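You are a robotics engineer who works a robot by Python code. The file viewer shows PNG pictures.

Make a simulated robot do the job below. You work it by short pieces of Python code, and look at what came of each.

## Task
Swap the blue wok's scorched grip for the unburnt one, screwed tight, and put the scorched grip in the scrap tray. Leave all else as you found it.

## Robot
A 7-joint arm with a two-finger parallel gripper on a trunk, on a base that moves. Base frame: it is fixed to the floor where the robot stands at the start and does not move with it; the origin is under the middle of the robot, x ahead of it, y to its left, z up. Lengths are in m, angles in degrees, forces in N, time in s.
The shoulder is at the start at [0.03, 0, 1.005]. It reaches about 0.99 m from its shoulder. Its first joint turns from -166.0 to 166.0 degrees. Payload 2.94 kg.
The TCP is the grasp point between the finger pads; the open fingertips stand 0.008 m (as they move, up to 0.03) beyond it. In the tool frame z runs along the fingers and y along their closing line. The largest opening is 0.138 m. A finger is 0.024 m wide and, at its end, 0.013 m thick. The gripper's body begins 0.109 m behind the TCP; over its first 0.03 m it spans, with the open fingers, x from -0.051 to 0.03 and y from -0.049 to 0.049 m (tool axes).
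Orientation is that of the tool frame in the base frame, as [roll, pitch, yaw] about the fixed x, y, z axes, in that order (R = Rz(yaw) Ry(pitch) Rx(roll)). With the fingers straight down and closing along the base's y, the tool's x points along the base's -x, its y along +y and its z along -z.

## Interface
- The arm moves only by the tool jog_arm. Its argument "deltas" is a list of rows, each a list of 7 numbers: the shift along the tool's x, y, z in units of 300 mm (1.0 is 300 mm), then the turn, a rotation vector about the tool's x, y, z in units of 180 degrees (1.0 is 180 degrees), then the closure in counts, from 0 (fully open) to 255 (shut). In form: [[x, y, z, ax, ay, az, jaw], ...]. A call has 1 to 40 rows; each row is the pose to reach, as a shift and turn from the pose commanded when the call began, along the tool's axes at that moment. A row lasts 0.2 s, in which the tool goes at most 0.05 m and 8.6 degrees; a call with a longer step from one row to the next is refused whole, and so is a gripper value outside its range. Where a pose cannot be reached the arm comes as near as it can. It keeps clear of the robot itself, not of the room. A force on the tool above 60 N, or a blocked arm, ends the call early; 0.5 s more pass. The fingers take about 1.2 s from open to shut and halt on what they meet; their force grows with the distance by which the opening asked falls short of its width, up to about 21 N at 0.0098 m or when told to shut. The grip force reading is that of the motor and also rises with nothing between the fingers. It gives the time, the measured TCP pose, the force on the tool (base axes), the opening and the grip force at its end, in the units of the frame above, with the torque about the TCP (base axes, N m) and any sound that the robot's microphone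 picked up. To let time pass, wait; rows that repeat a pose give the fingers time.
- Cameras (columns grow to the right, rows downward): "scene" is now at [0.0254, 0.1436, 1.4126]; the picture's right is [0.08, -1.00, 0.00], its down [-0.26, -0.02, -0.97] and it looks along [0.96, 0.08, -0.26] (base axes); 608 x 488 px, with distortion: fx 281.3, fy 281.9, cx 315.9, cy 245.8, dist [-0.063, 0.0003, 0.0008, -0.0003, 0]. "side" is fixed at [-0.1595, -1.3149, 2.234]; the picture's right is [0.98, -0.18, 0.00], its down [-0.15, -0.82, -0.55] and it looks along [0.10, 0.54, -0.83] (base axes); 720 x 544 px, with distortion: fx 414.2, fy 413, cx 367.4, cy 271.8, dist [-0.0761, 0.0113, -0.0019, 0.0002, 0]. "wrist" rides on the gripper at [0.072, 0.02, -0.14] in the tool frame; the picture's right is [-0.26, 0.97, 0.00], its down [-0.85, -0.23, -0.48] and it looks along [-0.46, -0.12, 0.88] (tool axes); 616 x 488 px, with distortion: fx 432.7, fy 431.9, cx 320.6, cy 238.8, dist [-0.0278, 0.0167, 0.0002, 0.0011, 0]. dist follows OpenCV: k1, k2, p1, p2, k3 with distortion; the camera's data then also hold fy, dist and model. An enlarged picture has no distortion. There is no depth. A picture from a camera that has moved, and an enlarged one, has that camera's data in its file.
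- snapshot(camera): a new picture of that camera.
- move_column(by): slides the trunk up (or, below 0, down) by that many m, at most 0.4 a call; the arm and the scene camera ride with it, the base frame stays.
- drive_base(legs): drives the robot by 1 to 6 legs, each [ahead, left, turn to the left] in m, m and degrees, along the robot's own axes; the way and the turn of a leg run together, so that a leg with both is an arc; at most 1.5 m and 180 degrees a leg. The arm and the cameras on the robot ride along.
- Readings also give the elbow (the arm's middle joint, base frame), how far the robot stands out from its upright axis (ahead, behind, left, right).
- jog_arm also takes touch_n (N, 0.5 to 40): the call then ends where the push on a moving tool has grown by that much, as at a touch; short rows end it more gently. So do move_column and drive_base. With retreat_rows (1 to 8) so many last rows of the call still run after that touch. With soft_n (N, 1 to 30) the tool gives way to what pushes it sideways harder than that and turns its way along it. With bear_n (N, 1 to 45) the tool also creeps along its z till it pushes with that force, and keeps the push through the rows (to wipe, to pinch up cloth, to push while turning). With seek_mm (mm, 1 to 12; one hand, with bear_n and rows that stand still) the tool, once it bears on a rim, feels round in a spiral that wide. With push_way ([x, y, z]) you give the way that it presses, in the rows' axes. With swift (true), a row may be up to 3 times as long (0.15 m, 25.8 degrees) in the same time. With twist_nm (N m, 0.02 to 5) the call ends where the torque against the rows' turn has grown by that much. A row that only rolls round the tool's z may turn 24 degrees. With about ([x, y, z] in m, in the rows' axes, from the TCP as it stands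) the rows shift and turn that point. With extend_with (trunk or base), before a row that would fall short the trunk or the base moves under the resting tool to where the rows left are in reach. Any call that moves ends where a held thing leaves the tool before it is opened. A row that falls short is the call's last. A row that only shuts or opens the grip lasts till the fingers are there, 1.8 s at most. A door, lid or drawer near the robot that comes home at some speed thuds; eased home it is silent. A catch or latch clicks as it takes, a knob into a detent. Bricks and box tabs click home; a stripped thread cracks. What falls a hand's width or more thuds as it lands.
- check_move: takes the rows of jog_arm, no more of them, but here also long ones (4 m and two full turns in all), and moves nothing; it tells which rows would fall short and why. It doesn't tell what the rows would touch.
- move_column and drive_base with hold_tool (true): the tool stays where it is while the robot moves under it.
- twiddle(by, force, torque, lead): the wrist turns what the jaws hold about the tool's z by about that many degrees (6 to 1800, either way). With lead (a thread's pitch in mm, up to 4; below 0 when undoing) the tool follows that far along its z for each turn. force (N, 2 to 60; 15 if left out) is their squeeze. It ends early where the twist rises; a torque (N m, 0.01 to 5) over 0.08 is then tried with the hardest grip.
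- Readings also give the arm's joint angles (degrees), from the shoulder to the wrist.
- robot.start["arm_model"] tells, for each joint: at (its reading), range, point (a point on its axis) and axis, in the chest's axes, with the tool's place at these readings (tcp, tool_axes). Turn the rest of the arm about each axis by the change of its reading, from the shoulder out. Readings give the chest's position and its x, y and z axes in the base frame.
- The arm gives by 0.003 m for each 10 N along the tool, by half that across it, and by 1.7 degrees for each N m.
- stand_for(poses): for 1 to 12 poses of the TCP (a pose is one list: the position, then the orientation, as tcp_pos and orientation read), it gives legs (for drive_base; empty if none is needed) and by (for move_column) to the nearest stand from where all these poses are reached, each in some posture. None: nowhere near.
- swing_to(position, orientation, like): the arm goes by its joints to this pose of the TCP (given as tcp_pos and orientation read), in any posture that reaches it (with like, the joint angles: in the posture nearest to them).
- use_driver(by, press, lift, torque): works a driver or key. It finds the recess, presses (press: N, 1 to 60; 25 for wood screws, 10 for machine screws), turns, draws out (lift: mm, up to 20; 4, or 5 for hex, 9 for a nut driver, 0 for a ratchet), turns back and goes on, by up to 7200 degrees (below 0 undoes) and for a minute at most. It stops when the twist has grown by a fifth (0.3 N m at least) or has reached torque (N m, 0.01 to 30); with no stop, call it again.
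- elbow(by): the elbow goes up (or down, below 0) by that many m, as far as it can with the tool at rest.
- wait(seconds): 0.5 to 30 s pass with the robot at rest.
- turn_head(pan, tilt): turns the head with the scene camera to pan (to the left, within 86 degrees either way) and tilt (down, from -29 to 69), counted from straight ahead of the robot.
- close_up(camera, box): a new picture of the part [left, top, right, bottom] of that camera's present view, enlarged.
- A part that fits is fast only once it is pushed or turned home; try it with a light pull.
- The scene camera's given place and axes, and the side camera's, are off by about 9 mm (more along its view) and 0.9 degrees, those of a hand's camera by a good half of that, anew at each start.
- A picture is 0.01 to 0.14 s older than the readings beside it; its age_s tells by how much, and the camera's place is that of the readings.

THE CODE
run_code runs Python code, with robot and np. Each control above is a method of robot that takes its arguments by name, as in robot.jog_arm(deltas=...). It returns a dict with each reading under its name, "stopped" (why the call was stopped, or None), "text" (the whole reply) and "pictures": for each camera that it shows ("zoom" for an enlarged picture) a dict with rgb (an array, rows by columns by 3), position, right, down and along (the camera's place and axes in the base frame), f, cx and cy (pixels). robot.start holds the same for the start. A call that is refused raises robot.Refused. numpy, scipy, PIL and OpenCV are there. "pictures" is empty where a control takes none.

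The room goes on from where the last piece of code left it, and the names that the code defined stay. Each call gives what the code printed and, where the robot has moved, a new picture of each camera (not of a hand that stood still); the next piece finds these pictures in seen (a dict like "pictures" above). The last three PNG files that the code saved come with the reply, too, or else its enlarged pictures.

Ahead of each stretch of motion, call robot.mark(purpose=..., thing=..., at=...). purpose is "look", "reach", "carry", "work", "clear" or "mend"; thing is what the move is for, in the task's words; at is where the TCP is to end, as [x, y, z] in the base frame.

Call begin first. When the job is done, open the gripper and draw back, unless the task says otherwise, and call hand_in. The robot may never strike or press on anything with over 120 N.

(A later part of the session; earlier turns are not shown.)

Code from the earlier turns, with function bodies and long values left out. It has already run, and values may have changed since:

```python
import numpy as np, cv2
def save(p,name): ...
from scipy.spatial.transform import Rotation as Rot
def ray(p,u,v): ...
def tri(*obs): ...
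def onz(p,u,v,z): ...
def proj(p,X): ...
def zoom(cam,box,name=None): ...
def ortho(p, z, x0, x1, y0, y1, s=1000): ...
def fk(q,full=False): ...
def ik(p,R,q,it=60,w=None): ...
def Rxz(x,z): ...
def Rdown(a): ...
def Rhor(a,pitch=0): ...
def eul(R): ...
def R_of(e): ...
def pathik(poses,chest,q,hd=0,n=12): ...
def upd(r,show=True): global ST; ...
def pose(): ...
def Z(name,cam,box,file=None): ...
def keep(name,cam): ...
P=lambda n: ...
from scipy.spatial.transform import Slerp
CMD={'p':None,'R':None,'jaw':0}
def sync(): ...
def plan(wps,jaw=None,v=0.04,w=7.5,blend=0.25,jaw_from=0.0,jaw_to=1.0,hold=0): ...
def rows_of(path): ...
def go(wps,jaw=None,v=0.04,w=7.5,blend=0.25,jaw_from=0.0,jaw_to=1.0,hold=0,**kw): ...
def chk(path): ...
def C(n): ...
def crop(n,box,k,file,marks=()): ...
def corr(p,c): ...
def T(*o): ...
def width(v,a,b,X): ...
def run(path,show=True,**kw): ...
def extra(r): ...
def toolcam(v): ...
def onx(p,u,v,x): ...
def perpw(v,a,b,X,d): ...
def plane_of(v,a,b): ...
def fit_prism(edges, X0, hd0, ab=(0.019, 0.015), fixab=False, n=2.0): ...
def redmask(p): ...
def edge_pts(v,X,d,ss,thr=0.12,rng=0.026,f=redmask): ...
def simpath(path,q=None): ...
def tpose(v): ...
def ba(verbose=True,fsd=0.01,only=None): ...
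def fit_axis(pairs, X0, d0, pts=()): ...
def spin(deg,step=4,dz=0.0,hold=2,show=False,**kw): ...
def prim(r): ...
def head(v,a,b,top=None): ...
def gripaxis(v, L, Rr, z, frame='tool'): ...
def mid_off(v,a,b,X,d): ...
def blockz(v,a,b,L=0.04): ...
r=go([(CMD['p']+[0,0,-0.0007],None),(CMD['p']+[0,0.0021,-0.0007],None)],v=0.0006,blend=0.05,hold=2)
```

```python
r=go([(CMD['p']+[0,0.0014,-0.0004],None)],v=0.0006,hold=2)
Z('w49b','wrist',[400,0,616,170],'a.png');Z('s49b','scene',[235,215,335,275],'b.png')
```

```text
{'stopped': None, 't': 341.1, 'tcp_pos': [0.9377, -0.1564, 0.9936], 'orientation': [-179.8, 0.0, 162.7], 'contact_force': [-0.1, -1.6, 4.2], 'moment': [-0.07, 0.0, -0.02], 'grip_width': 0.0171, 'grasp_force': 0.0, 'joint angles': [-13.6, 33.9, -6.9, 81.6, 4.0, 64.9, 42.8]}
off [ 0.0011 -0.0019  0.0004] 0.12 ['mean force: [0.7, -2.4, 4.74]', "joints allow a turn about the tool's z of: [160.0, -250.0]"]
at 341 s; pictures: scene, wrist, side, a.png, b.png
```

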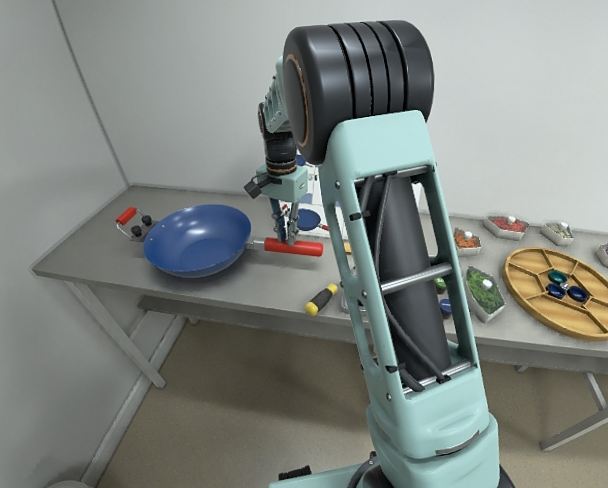

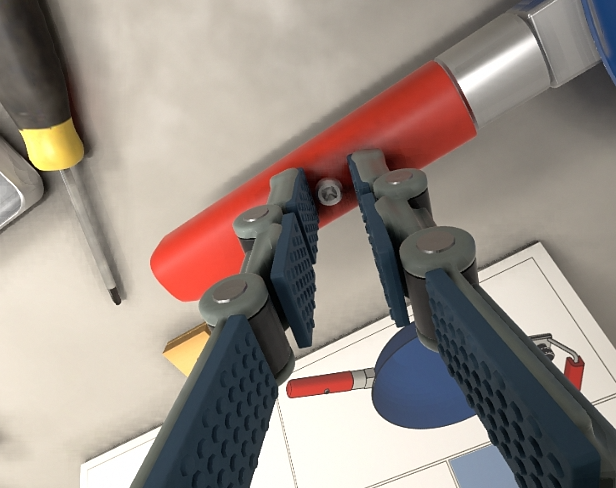

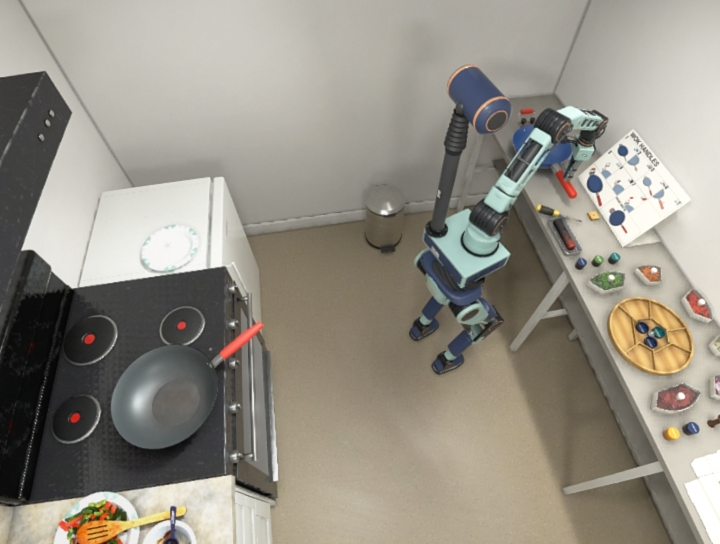

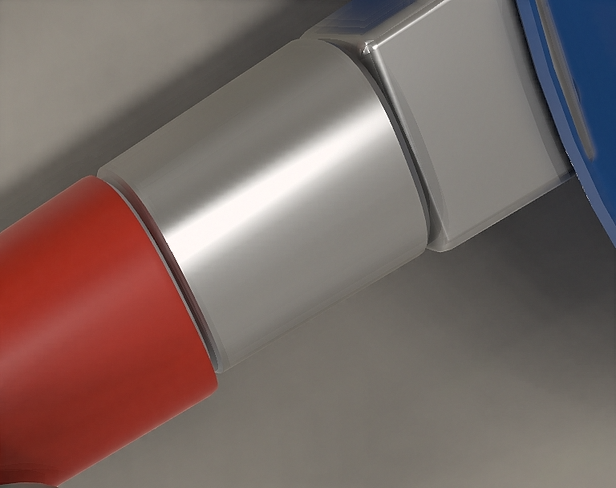

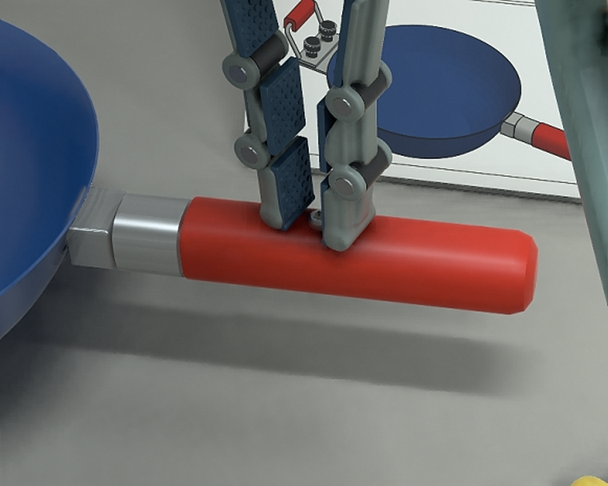

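```python
Rg=Rhor(-29,3.3);dd=Rg[:,2];PK2=np.array([0.8108,-0.2564,0.8988])
robot.mark(purpose='reach',thing='screwdriver',at=[float(a) for a in PK2])
wps=[(CMD['p']+[0,0,0.03],None),([0.86,-0.19,1.035],Rdown(-125)@np.eye(3)),([0.78,-0.215,0.995],Rhor(-55,50)),(PK2-0.075*dd+[0,0,0.03],Rhor(-29,15)),(PK2-0.05*dd+[0,0,0.001],Rg)]
sl=Slerp([0,1],Rot.from_matrix([CMD['R'],Rg]))
wps=[(CMD['p']+[0,0,0.03],None),([0.86,-0.19,1.035],sl(0.35).as_matrix()),([0.775,-0.212,0.99],sl(0.7).as_matrix()),(PK2-0.08*dd+[0,0,0.03],sl(0.93).as_matrix()),(PK2-0.07*dd+[0,0,0.001],Rg)]
pa=plan(wps,jaw=172,jaw_from=0.15,jaw_to=0.7,v=0.035,w=7.5,blend=0.2);print(len(pa))
q=simpath(pa);chk(pa)
for p,R,j in pa[::2]: print(p.round(3),R[:,2].round(2),'cam',(p+R@[0.09,0.02,-0.14]).round(3),'body',(p+R@[-0.051,0,-0.11]).round(3))
```

```text
26
0 [ 0.937 -0.155  1.002] [-14.  33.  -7.  81.   4.  66.  43.] err 0.000 elbow [ 0.64 -0.3   1.39] wrist [ 0.94 -0.15  1.27]
3 [ 0.917 -0.164  1.026] [-17.  35.  -7.  75.  -4.  79.  37.] err 0.000 elbow [ 0.64 -0.28  1.38] wrist [ 0.93 -0.11  1.29]
6 [ 0.888 -0.177  1.031] [-22.  38.  -6.  73. -14.  88.  28.] err 0.000 elbow [ 0.63 -0.26  1.37] wrist [ 0.91 -0.06  1.28]
9 [ 0.859 -0.19   1.033] [-28.  39.  -5.  77. -25.  94.  20.] err 0.000 elbow [ 0.62 -0.24  1.36] wrist [ 0.86 -0.01  1.24]
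12 [ 0.828 -0.198  1.018] [-35.  40.  -4.  86. -35.  94.  14.] err 0.000 elbow [ 0.6  -0.21  1.36] wrist [0.79 0.02 1.18]
15 [ 0.797 -0.206  1.001] [-41.  41.  -1.  97. -45.  94.   9.] err 0.000 elbow [ 0.58 -0.19  1.35] wrist [0.71 0.03 1.11]
18 [ 0.769 -0.213  0.98 ] [-47.  44.   1. 108. -53.  93.   6.] err 0.000 elbow [ 0.56 -0.17  1.34] wrist [0.63 0.01 1.05]
21 [ 0.75  -0.216  0.948] [-52.  49.   3. 118. -62.  91.   5.] err 0.000 elbow [ 0.54 -0.14  1.31] wrist [ 0.56 -0.03  0.98]
24 [ 0.748 -0.222  0.908] [-55.  56.   4. 126. -73.  89.   4.] err 0.000 elbow [ 0.53 -0.11  1.28] wrist [ 0.51 -0.08  0.92]
25 [ 0.75  -0.223  0.904] [-56.  57.   4. 126. -74.  89.   4.] err 0.000 elbow [ 0.53 -0.11  1.27] wrist [ 0.51 -0.09  0.92]
every row is in reach
[ 0.937 -0.155  1.002] [-0. -0. -1.] cam [ 0.857 -0.109  1.142] body [ 0.986 -0.17   1.112]
[ 0.926 -0.16   1.025] [-0.04 -0.1  -0.99] cam [ 0.847 -0.109  1.164] body [ 0.98  -0.159  1.134]
[ 0.907 -0.169  1.028] [-0.07 -0.27 -0.96] cam [ 0.827 -0.111  1.163] body [ 0.966 -0.14   1.13 ]
[ 0.888 -0.177  1.031] [-0.07 -0.43 -0.9 ] cam [ 0.806 -0.113  1.162] body [ 0.946 -0.122  1.122]
[ 0.869 -0.186  1.034] [-0.03 -0.58 -0.81] cam [ 0.783 -0.116  1.159] body [ 0.92  -0.106  1.11 ]
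[ 0.849 -0.193  1.029] [ 0.03 -0.71 -0.7 ] cam [ 0.758 -0.119  1.15 ] body [ 0.888 -0.094  1.088]
[ 0.828 -0.198  1.018] [ 0.13 -0.8  -0.59] cam [ 0.732 -0.123  1.133] body [ 0.85  -0.086  1.057]
[ 0.807 -0.204  1.007] [ 0.25 -0.85 -0.46] cam [ 0.704 -0.129  1.116] body [ 0.809 -0.084  1.026]
[ 0.786 -0.209  0.996] [ 0.38 -0.86 -0.35] cam [ 0.677 -0.137  1.101] body [ 0.766 -0.089  0.996]
[ 0.769 -0.213  0.98 ] [ 0.52 -0.82 -0.24] cam [ 0.654 -0.145  1.081] body [ 0.727 -0.101  0.963]
[ 0.756 -0.215  0.959] [ 0.65 -0.74 -0.15] cam [ 0.636 -0.153  1.057] body [ 0.692 -0.117  0.928]
[ 0.744 -0.217  0.937] [ 0.77 -0.63 -0.09] cam [ 0.62  -0.162  1.034] body [ 0.661 -0.139  0.897]
[ 0.748 -0.222  0.908] [ 0.86 -0.5  -0.06] cam [ 0.621 -0.173  1.006] body [ 0.651 -0.164  0.864]
at 341 s; pictures: scene, wrist, side
```

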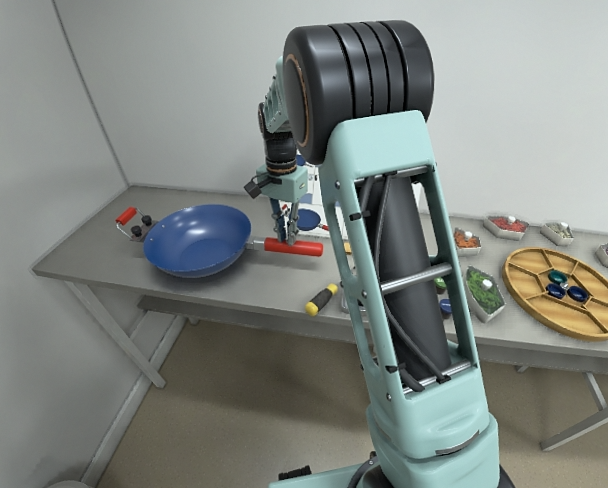

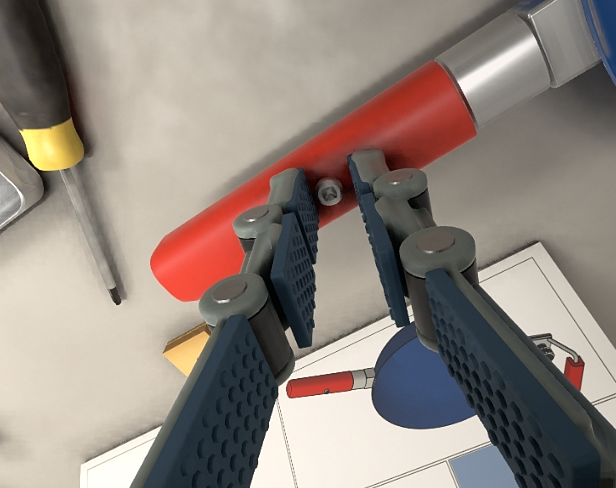

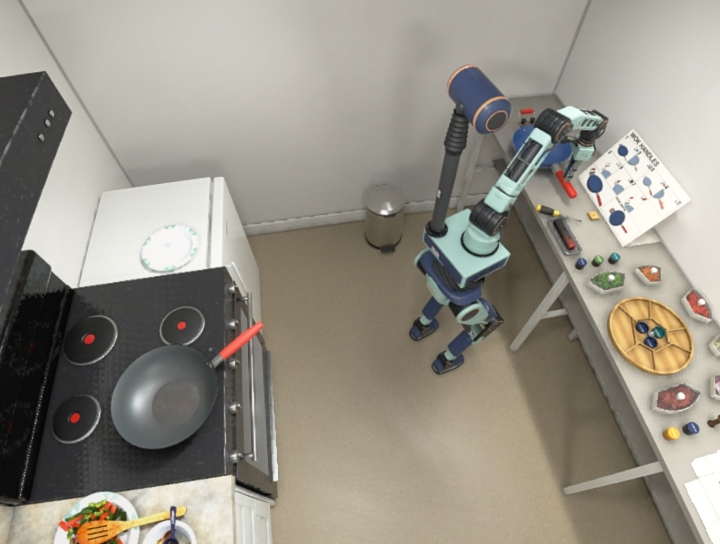

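```python
r=run(pa)
Z('w50a','wrist',[225,60,425,215],'a.png');Z('s50a','scene',[270,255,385,360],'b.png');Z('w50b','wrist',[0,20,200,180],'c.png')
```

```text
{'stopped': None, 't': 346.7, 'tcp_pos': [0.7499, -0.2228, 0.9032], 'orientation': [179.5, -87.1, -28.3], 'contact_force': [-0.3, 0.0, -0.3], 'moment': [-0.01, -0.03, 0.04], 'grip_width': 0.0444, 'grasp_force': 0.1, 'joint angles': [-56.2, 57.7, 3.0, 125.9, -74.2, 88.4, 4.1]}
off [ 0.0002 -0.0003 -0.0006] 0.45 ["joints allow a turn about the tool's z of: [190.0, -180.0]"]
at 347 s; pictures: scene, wrist, side, a.png, b.png, c.png
```

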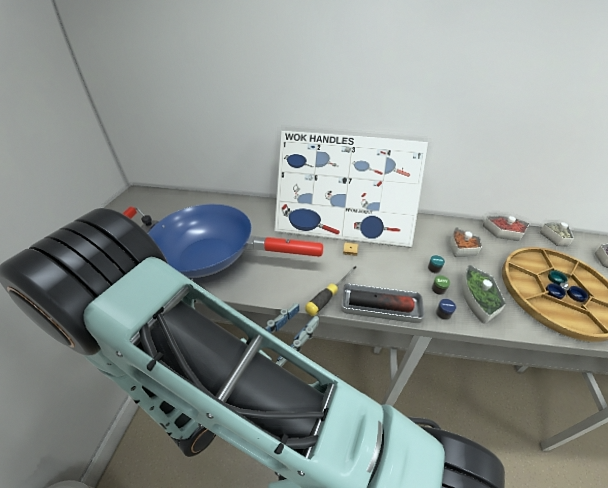

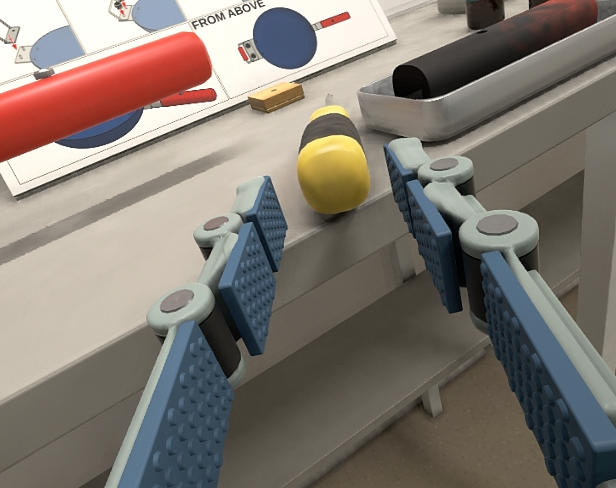

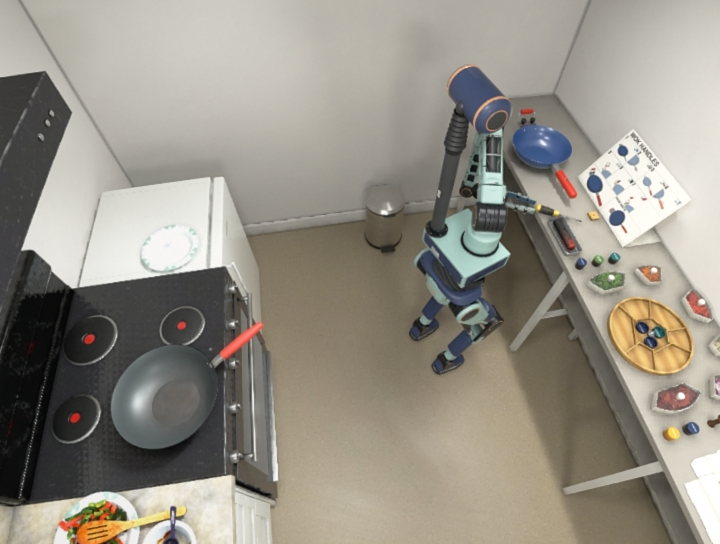

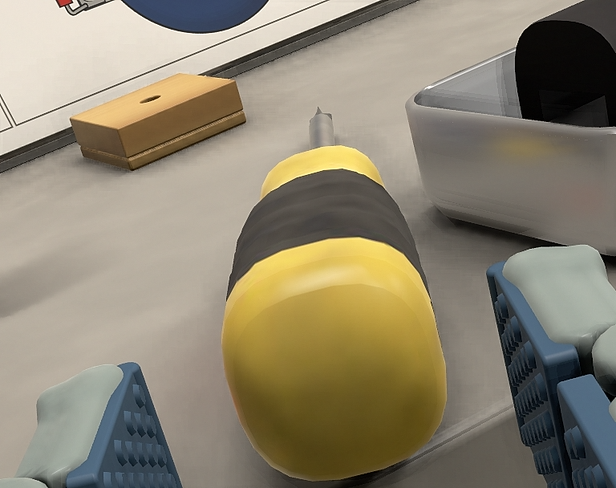

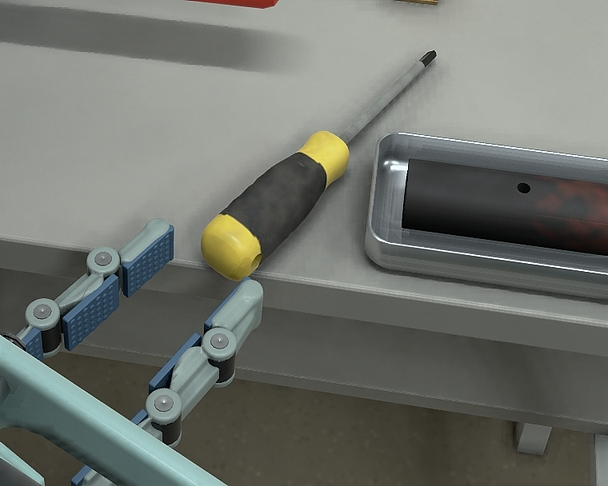

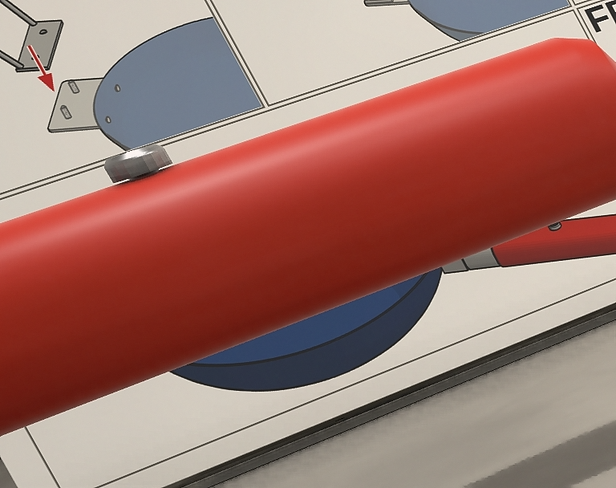

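```python
Z('w50c','wrist',[14,50,74,98],'a.png');crop('w9b',[20,115,160,225],5,'b.png')
cb=T(('w50a',334,358),('s50a',232,247));tp=T(('w50a',320,118),('s50a',436,51));print(cb,tp)
t,R=tpose('w50a');print(R.T@(cb[0]-t),R.T@(tp[0]-t),t,CMD['p'])
```

```text
(array([ 0.7893, -0.2447,  0.9   ]), [0.0004, 0.0004]) (array([ 0.9591, -0.3402,  0.8855]), [0.0004, 0.0004])
[-0.0011  0.0009  0.0449] [-0.0052  0.0027  0.2402] [ 0.7505 -0.2223  0.9035] [ 0.7497 -0.2226  0.9036]
at 347 s; pictures: a.png, b.png
```

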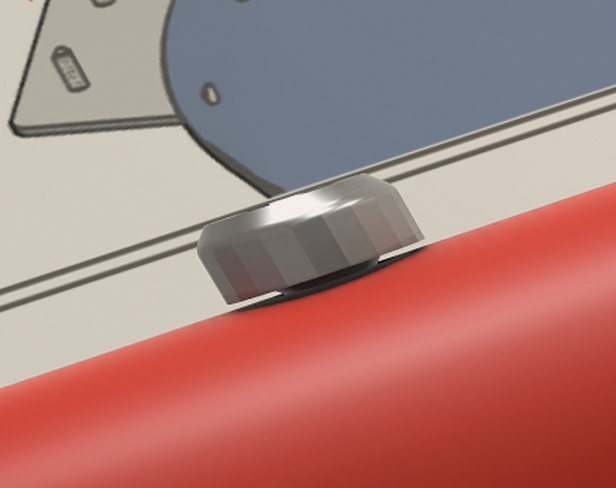

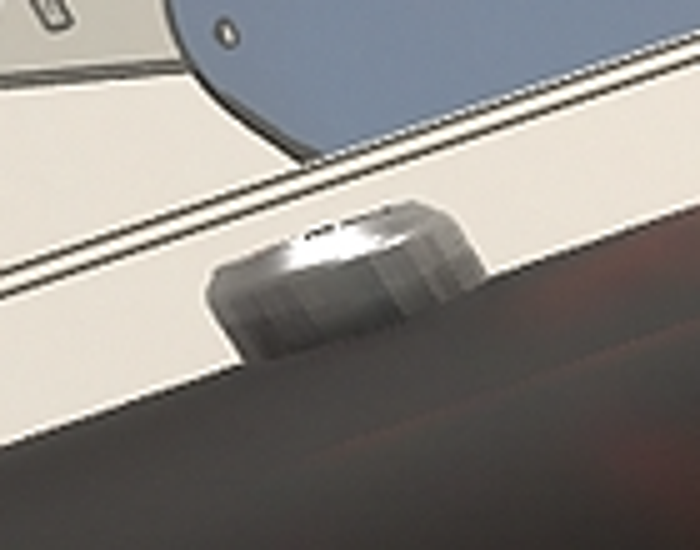

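```python
Rg=Rhor(-29.4,3.5);dd=Rg[:,2]
tgt=CMD['p']+CMD['R']@np.array([-0.0011,0.0009,0.0449])+0.027*dd;print(tgt)
tgt[2]=max(tgt[2],0.8988)
r=go([(tgt-0.05*dd,Rg),(tgt,Rg)],jaw=181,jaw_to=0.4,v=0.005,blend=0.1,touch_n=3.5)
if not r['stopped']:
    r=run([(CMD['p'],CMD['R'],255),(CMD['p'],CMD['R'],255)])
Z('w51a','wrist',[215,90,465,330],'a.png')
```

```text
[ 0.812  -0.2583  0.8984]
{'stopped': None, 't': 350.5, 'tcp_pos': [0.8126, -0.2583, 0.8974], 'orientation': [175.8, -86.6, -25.2], 'contact_force': [-0.4, -0.4, 0.4], 'moment': [0.02, -0.01, -0.03], 'grip_width': 0.0404, 'grasp_force': 0.0, 'joint angles': [-50.2, 58.2, -3.2, 127.6, -83.4, 83.3, 5.2]}
off [ 0.0006 -0.     -0.0014] 0.27 ["joints allow a turn about the tool's z of: [170.0, -170.0]"]
{'stopped': None, 't': 351.5, 'tcp_pos': [0.8128, -0.2585, 0.8974], 'orientation': [176.1, -86.7, -25.5], 'contact_force': [0.1, -0.6, -0.1], 'moment': [0.01, 0.03, 0.02], 'grip_width': 0.0292, 'grasp_force': 21.1, 'joint angles': [-50.2, 58.2, -3.2, 127.7, -83.4, 83.3, 5.2]}
off [ 0.0006 -0.0002 -0.001 ] 0.23 ['mean force: [0.13, 0.01, 0.01]', "joints allow a turn about the tool's z of: [170.0, -170.0]"]
at 352 s; pictures: scene, wrist, side, a.png
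```

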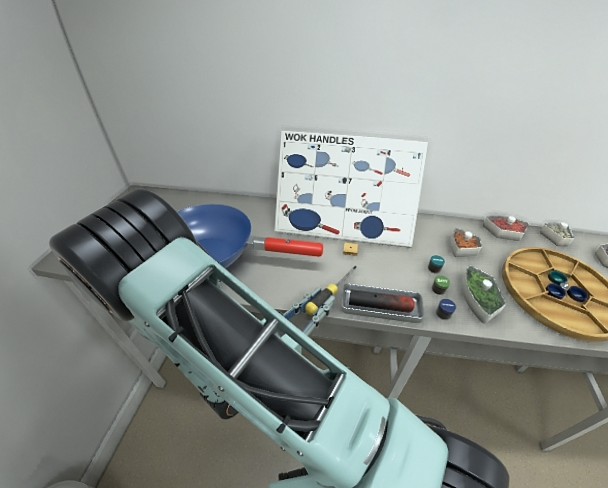

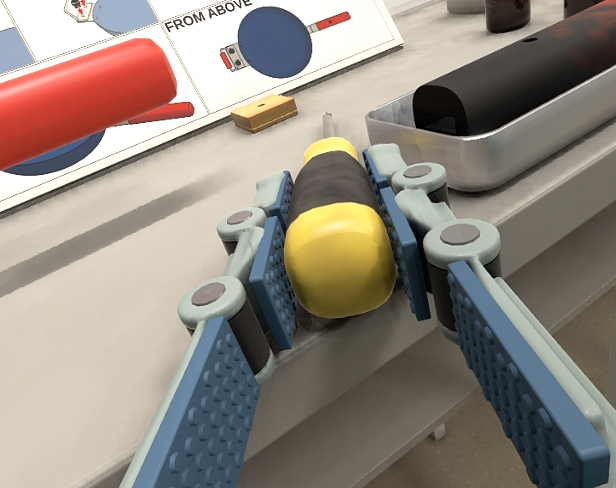

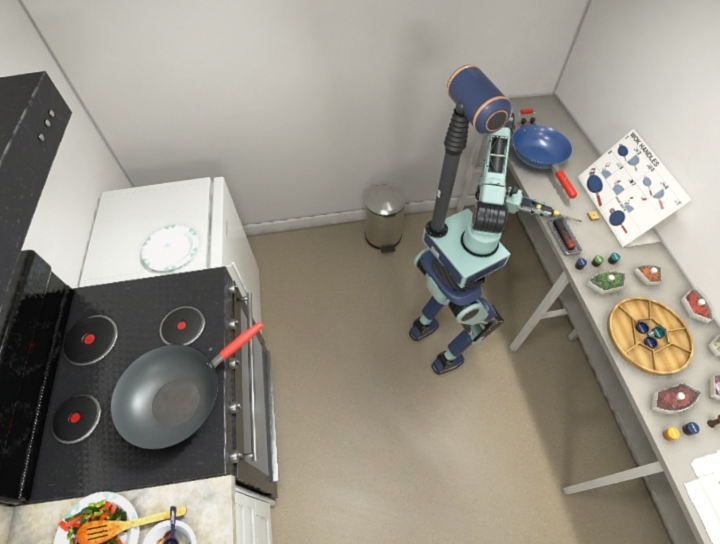

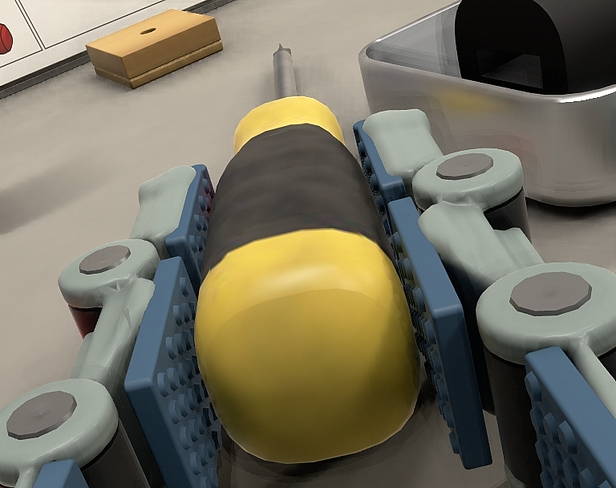

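```python
TIPT=np.array([-0.0029,-0.0003,0.167])
t0=CMD['p']+CMD['R']@TIPT;print(t0)
SCR=np.array([0.9365,-0.1565,0.9698])
robot.mark(purpose='carry',thing='screwdriver (to the screw)',at=[0.935,-0.159,1.146])
wps=[]
for tpp,Ra in [(t0+[0,0,0.006],Rhor(-29.4,16)),(t0+[0,0,0.014],Rhor(-29.4,34)),([0.956,-0.33,0.945],Rhor(-35,55)),([0.947,-0.275,0.997],Rhor(-45,74)),([0.938,-0.175,0.997],Rhor(-52,88)),(SCR+[0,0,0.010],Rdown(-53))]:
    wps.append((np.array(tpp)-Ra@TIPT,Ra))
pa=plan(wps,v=0.028,w=6,blend=0.15)
print(np.array([np.r_[p+R@TIPT] for p,R,j in pa]).round(3)[::2])
r=run(pa)
Z('w52a','wrist',[292,80,362,136],'a.png');Z('s52a','scene',[262,212,312,252],'b.png');Z('d52a','side',[545,150,600,195],'c.png')
```

```text
[ 0.9576 -0.3399  0.8852]
[[ 0.958 -0.34   0.886]
 [ 0.958 -0.34   0.891]
 [ 0.959 -0.341  0.895]
 [ 0.958 -0.339  0.908]
 [ 0.957 -0.333  0.933]
 [ 0.953 -0.314  0.96 ]
 [ 0.948 -0.283  0.989]
 [ 0.942 -0.22   0.996]
 [ 0.937 -0.162  0.985]]
{'stopped': None, 't': 355.7, 'tcp_pos': [0.937, -0.159, 1.1461], 'orientation': [-179.6, 0.0, -53.0], 'contact_force': [0.8, -0.6, 0.0], 'moment': [0.01, 0.04, 0.02], 'grip_width': 0.0292, 'grasp_force': 20.9, 'joint angles': [-10.1, 28.9, -2.3, 64.2, 1.3, 86.5, -99.9]}
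off [-0.001  -0.     -0.0007] 0.4 ["joints allow a turn about the tool's z of: [290.0, -80.0]"]
at 356 s; pictures: scene, wrist, side, a.png, b.png, c.png
```

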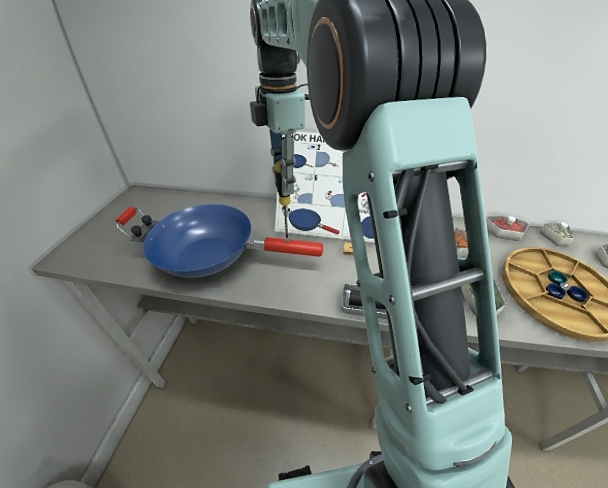

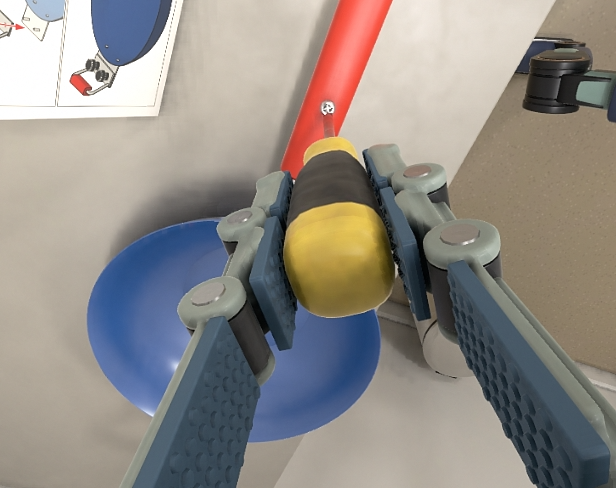

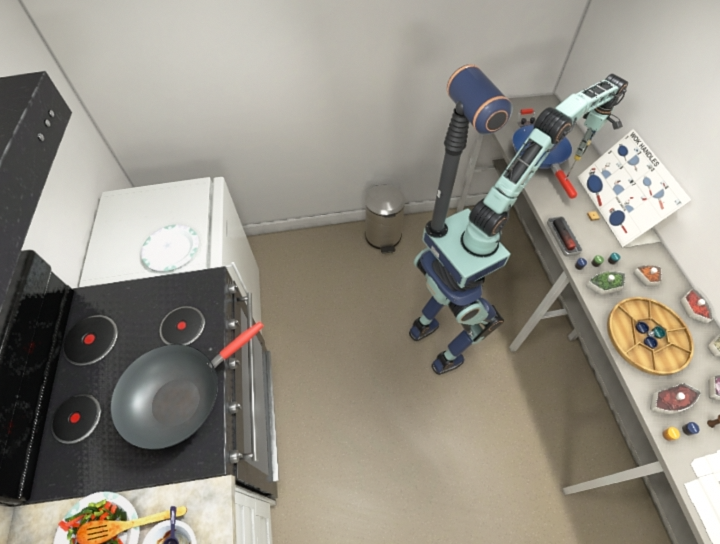

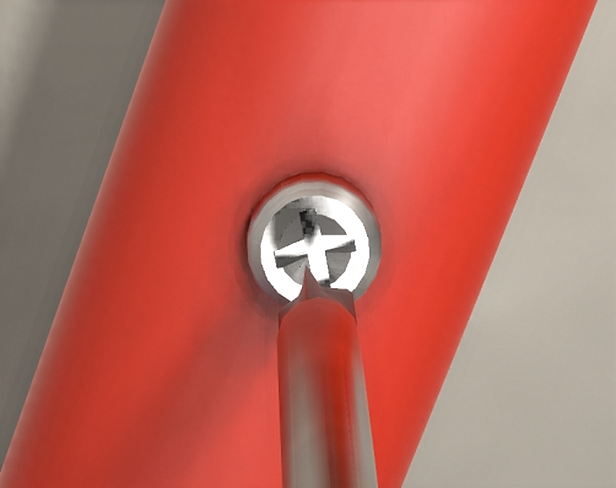

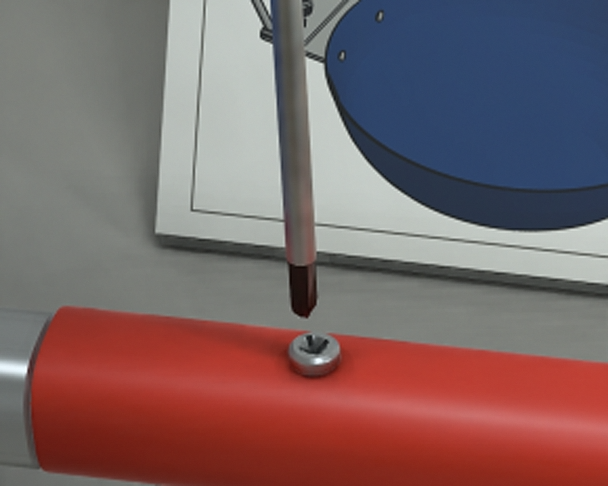

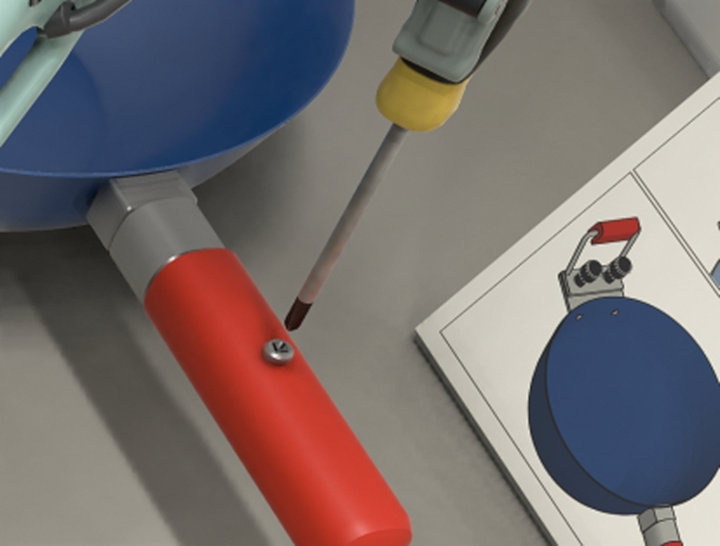

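```python
tp=T(('w52a',314,299),('s52a',305,316),('d52a',291,329));sc=T(('w52a',315,248),('s52a',314,343),('d52a',281,347));dl=sc[0]-tp[0];print(tp,sc,dl)
t,R=tpose('w52a');TIPT=(R.T@(tp[0]-t)+np.array([-0.0029,0.0002,0.167]))/2;print(TIPT)
base=CMD['p']+dl
robot.mark(purpose='work',thing='screw (tighten)',at=[float(a) for a in base+[0,0,-0.004]])
r=go([(base+[0,0,0.003],None),(base+[0,0,-0.006],None)],v=0.002,blend=0.1,touch_n=8,hold=2)
CMD['p']=base+[0,0,-0.006]
Z('w53a','wrist',[292,80,362,136],'a.png');Z('s53a','scene',[262,212,312,252],'b.png')
```

```text
(array([ 0.9369, -0.1559,  0.9775]), [0.0006, 0.0004, 0.0009]) (array([ 0.937 , -0.1573,  0.9696]), [0.0004, 0.0006, 0.0004]) [ 0.0001 -0.0015 -0.0079]
[-0.0026  0.0001  0.1669]
{'stopped': None, 't': 358.2, 'tcp_pos': [0.9373, -0.1586, 1.1346], 'orientation': [-179.6, 0.1, -52.8], 'contact_force': [-0.5, -0.1, 3.1], 'moment': [0.01, 0.0, -0.01], 'grip_width': 0.0292, 'grasp_force': 21.3, 'joint angles': [-9.9, 28.8, -2.3, 66.4, 1.3, 84.5, -100.1]}
off [-0.0005  0.0019  0.0019] 0.36 ['mean force: [0.22, -0.01, 3.83]', "joints allow a turn about the tool's z of: [300.0, -80.0]"]
at 358 s; pictures: scene, wrist, side, a.png, b.png
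```

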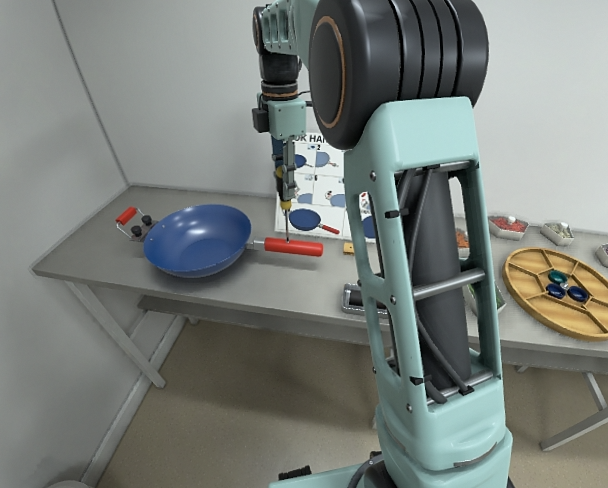

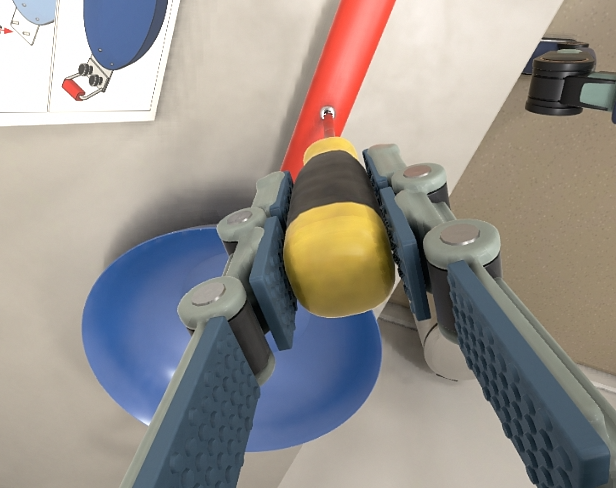

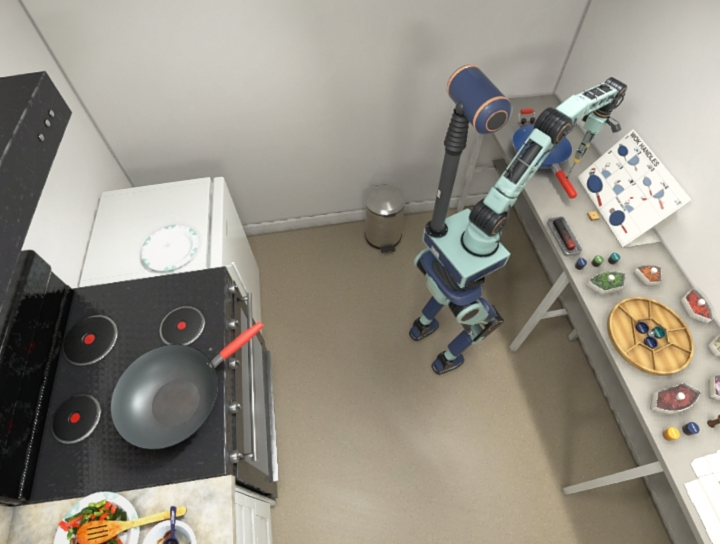

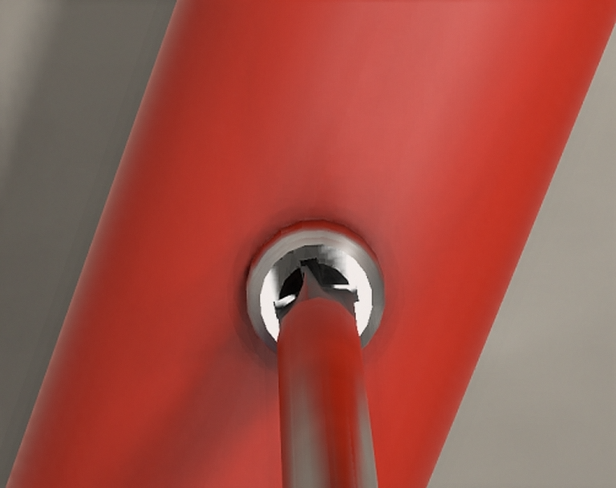

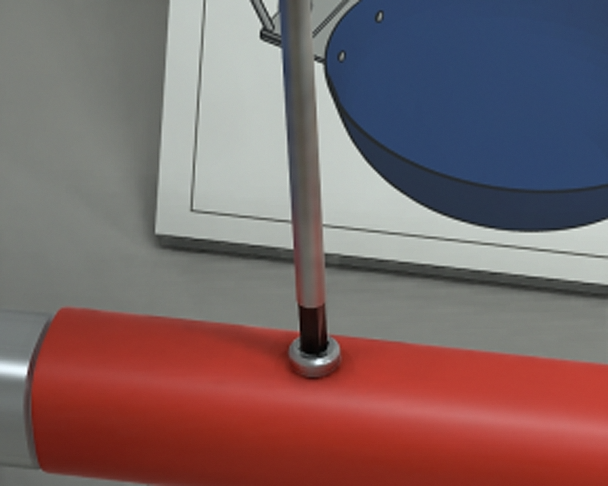

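```python
DAX=np.array([-0.009,0.001,1]);DAX/=np.linalg.norm(DAX)
r=spin(-130,step=6,dz=-0.0007,hold=0,twist_nm=0.12)
if not r['stopped']: r=spin(-110,step=3,dz=-0.0003,twist_nm=0.12)
Z('w54a','wrist',[292,80,362,136],'a.png');Z('s54a','scene',[262,212,312,252],'b.png');print(r['joint angles'])
```

```text
None yaw 177.0 z 1.1346 F [-1.6, 0.2, 2.5] M [0.04, 0.14, 0.03] w 0.0292 []
None yaw 67.3 z 1.1339 F [-0.27, -0.17, 3.72] M [0.01, 0.04, 0.04] w 0.0292 []
[-35.1, 35.0, -47.4, 66.7, 26.2, 88.0, 124.6]
at 372 s; pictures: scene, wrist, side, a.png, b.png
```

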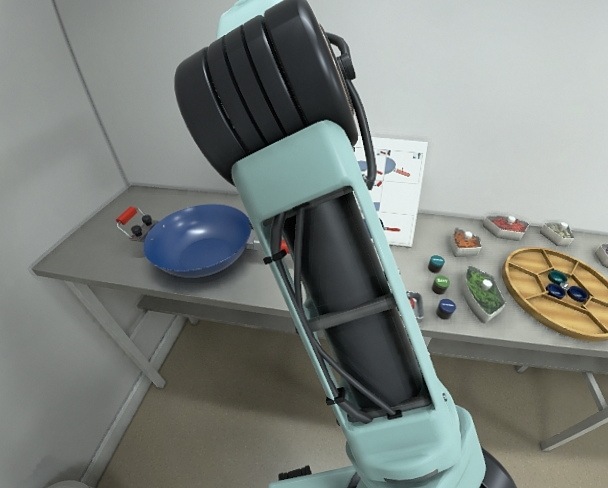

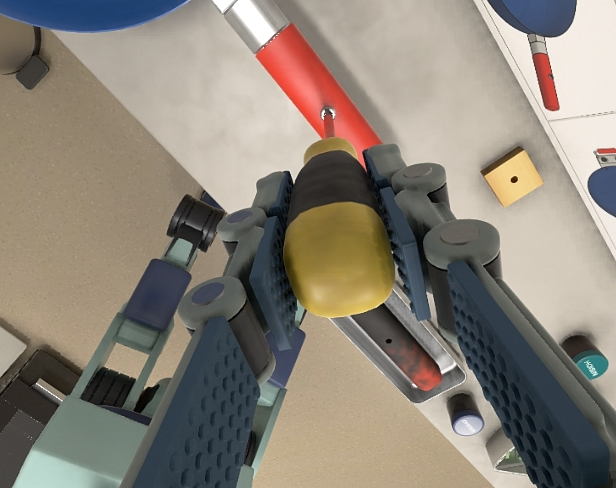

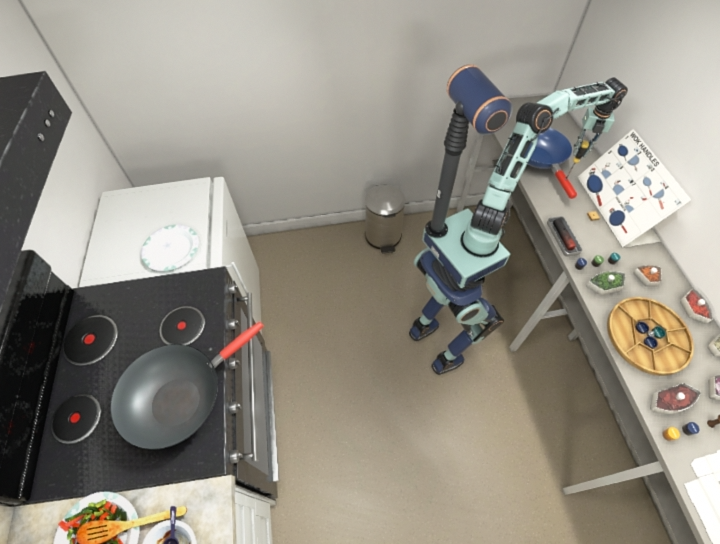

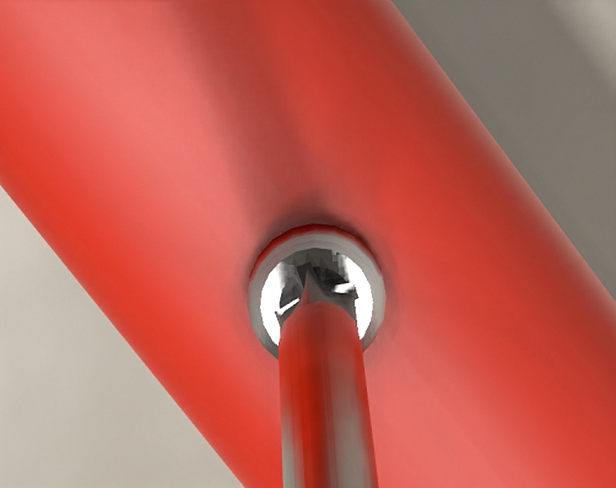

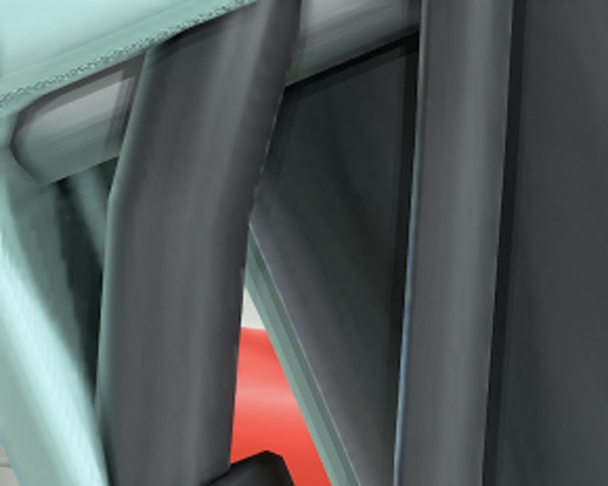

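```python
r=spin(-42,step=2.5,dz=-0.0002,twist_nm=0.12)
Z('w55a','wrist',[305,93,349,128],'a.png');Z('d55a','side',[550,160,585,190],'c.png');print(r['joint angles'],extra(r))
```

```text
stopped in row 13: the torque grew by the amount asked; the commanded pose is now the measured one yaw 37.5 z 1.1341 F [-0.7, 1.0, 3.3] M [0.06, 0.07, 0.05] w 0.0292 ['stopped in row 13: the torque grew by the amount asked; the commanded pose is now the measured one']
[-37.7, 36.6, -52.7, 66.8, 29.5, 88.9, 152.4] ["joints allow a turn about the tool's z of: [30.0, -350.0]", 'stopped in row 13: the torque grew by the amount asked; the commanded pose is now the measured one']
at 378 s; pictures: scene, wrist, side, a.png, c.png
```

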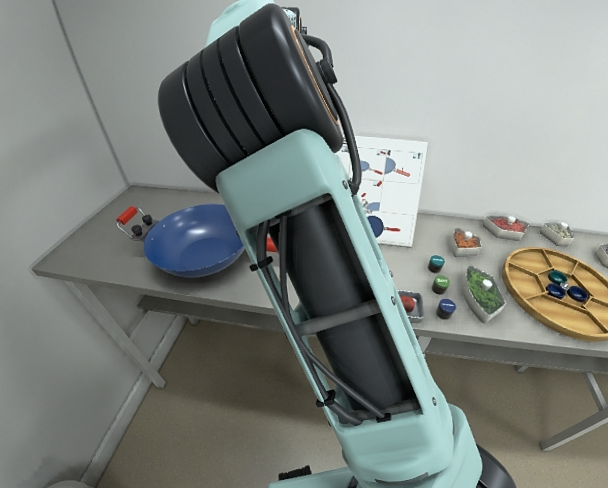

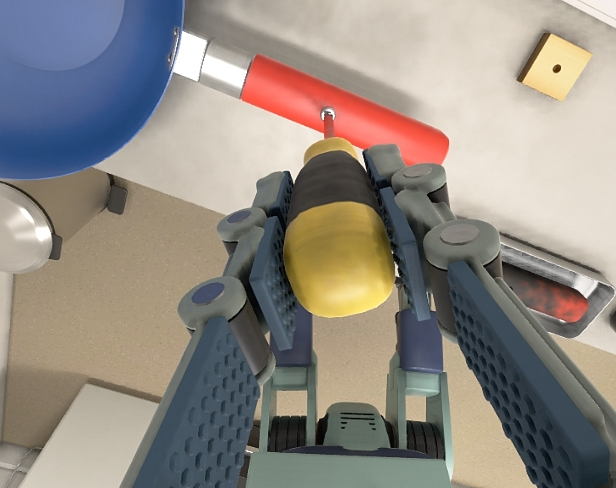

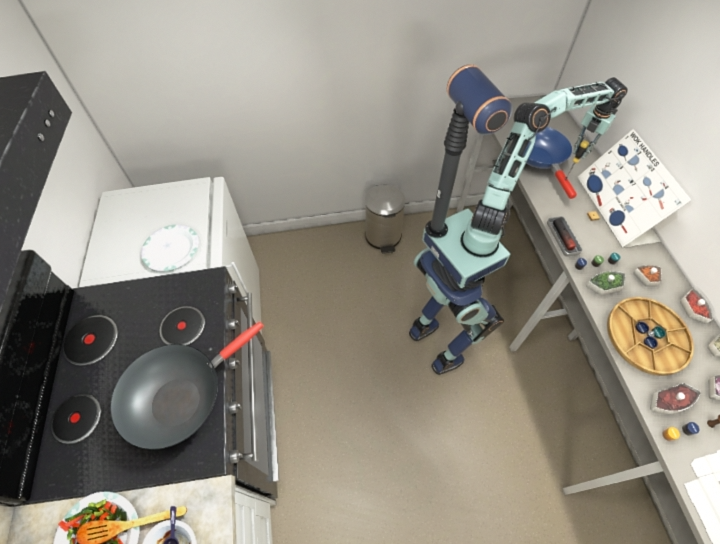

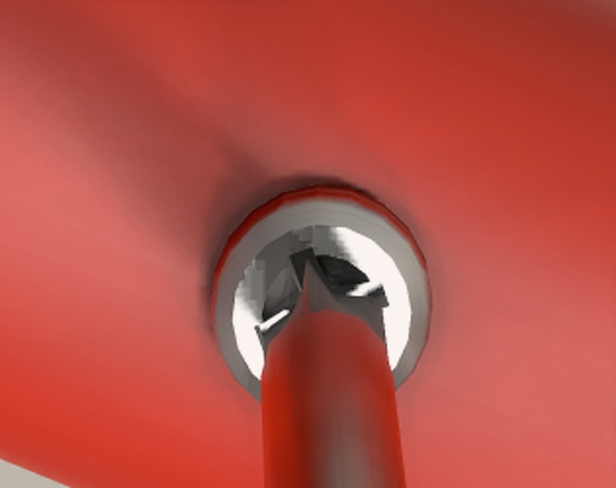

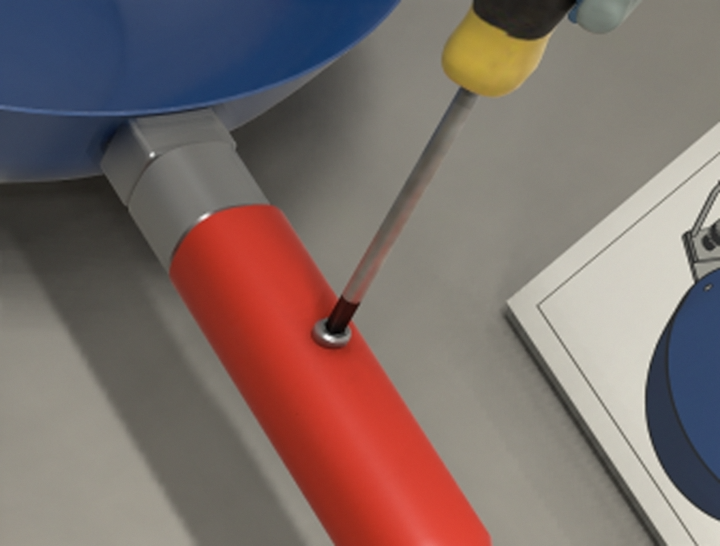

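```python
r=go([(CMD['p']+[0,0,-0.0015],None)],v=0.001,show=False)
r=spin(-5,step=1.25,hold=3,twist_nm=0.25)
Z('w56a','wrist',[305,93,349,128],'a.png');print(r['joint angles'])
```

```text
None yaw 32.9 z 1.1314 F [-0.87, 0.44, 3.84] M [0.05, 0.21, 0.1] w 0.0292 []
[-37.9, 36.9, -53.5, 66.9, 30.1, 89.0, 156.6]
at 381 s; pictures: scene, wrist, side, a.png
```

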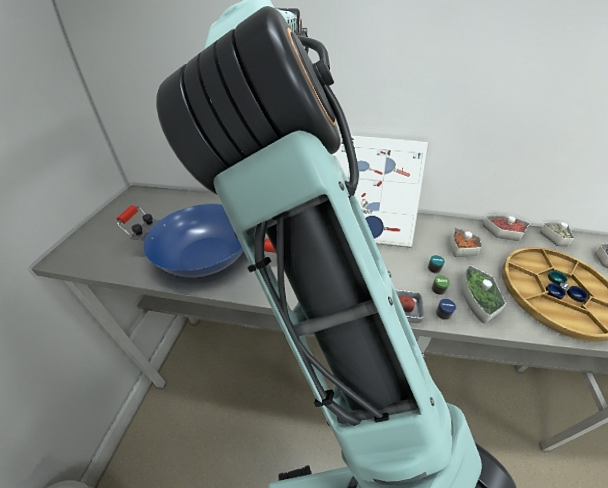

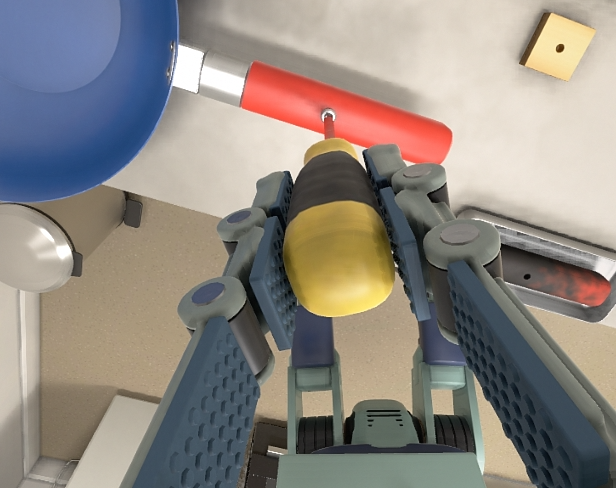

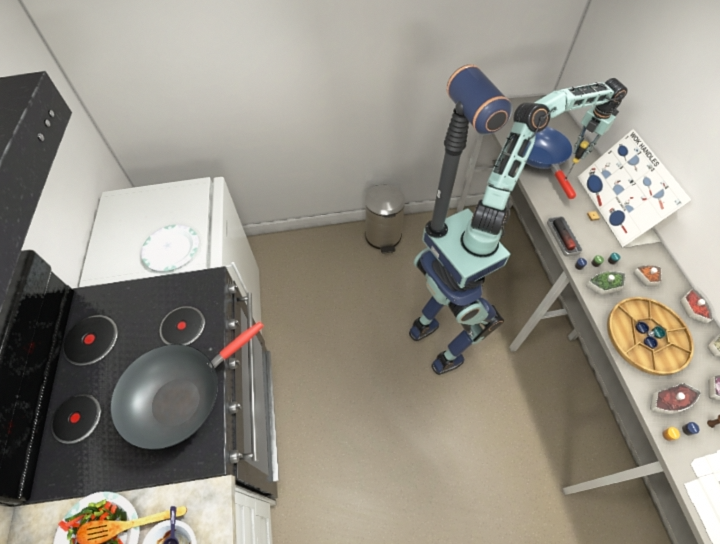

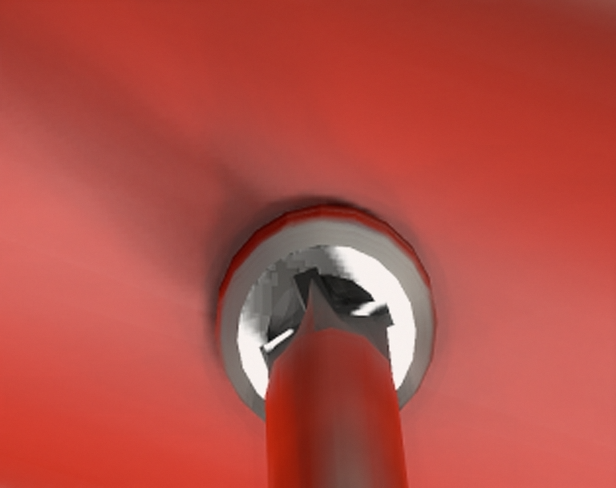

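```python
tipw=CMD['p']+CMD['R']@TIPT;print(tipw)
h0=33.0
wps=[(tipw+[0,0,0.004]-Rdown(h0+2)@TIPT,Rdown(h0+2)),(tipw+[0,0,0.0095]-Rdown(h0+3)@TIPT,Rdown(h0+3))]
r=go(wps,v=0.003,blend=0.05,show=False)
wps=[(tipw+[0,0,0.0095]-Rdown(a)@TIPT,Rdown(a)) for a in(h0+45,h0+97)]
r=go(wps,w=8,blend=0.05)
Z('w57a','wrist',[292,80,362,136],'a.png');Z('s57a','scene',[262,212,312,252],'b.png');Z('d57a','side',[545,150,600,195],'c.png')
```

```text
[ 0.935  -0.1576  0.9655]
{'stopped': None, 't': 385.7, 'tcp_pos': [0.9328, -0.1545, 1.141], 'orientation': [-179.9, 0.1, 130.0], 'contact_force': [0.0, -0.2, -1.0], 'moment': [-0.03, -0.02, 0.0], 'grip_width': 0.0292, 'grasp_force': 20.8, 'joint angles': [-28.5, 31.8, -33.0, 64.9, 16.6, 87.8, 68.1]}
off [-0.0005  0.0012 -0.0009] 0.14 ["joints allow a turn about the tool's z of: [120.0, -260.0]"]
at 386 s; pictures: scene, wrist, side, a.png, b.png, c.png
```

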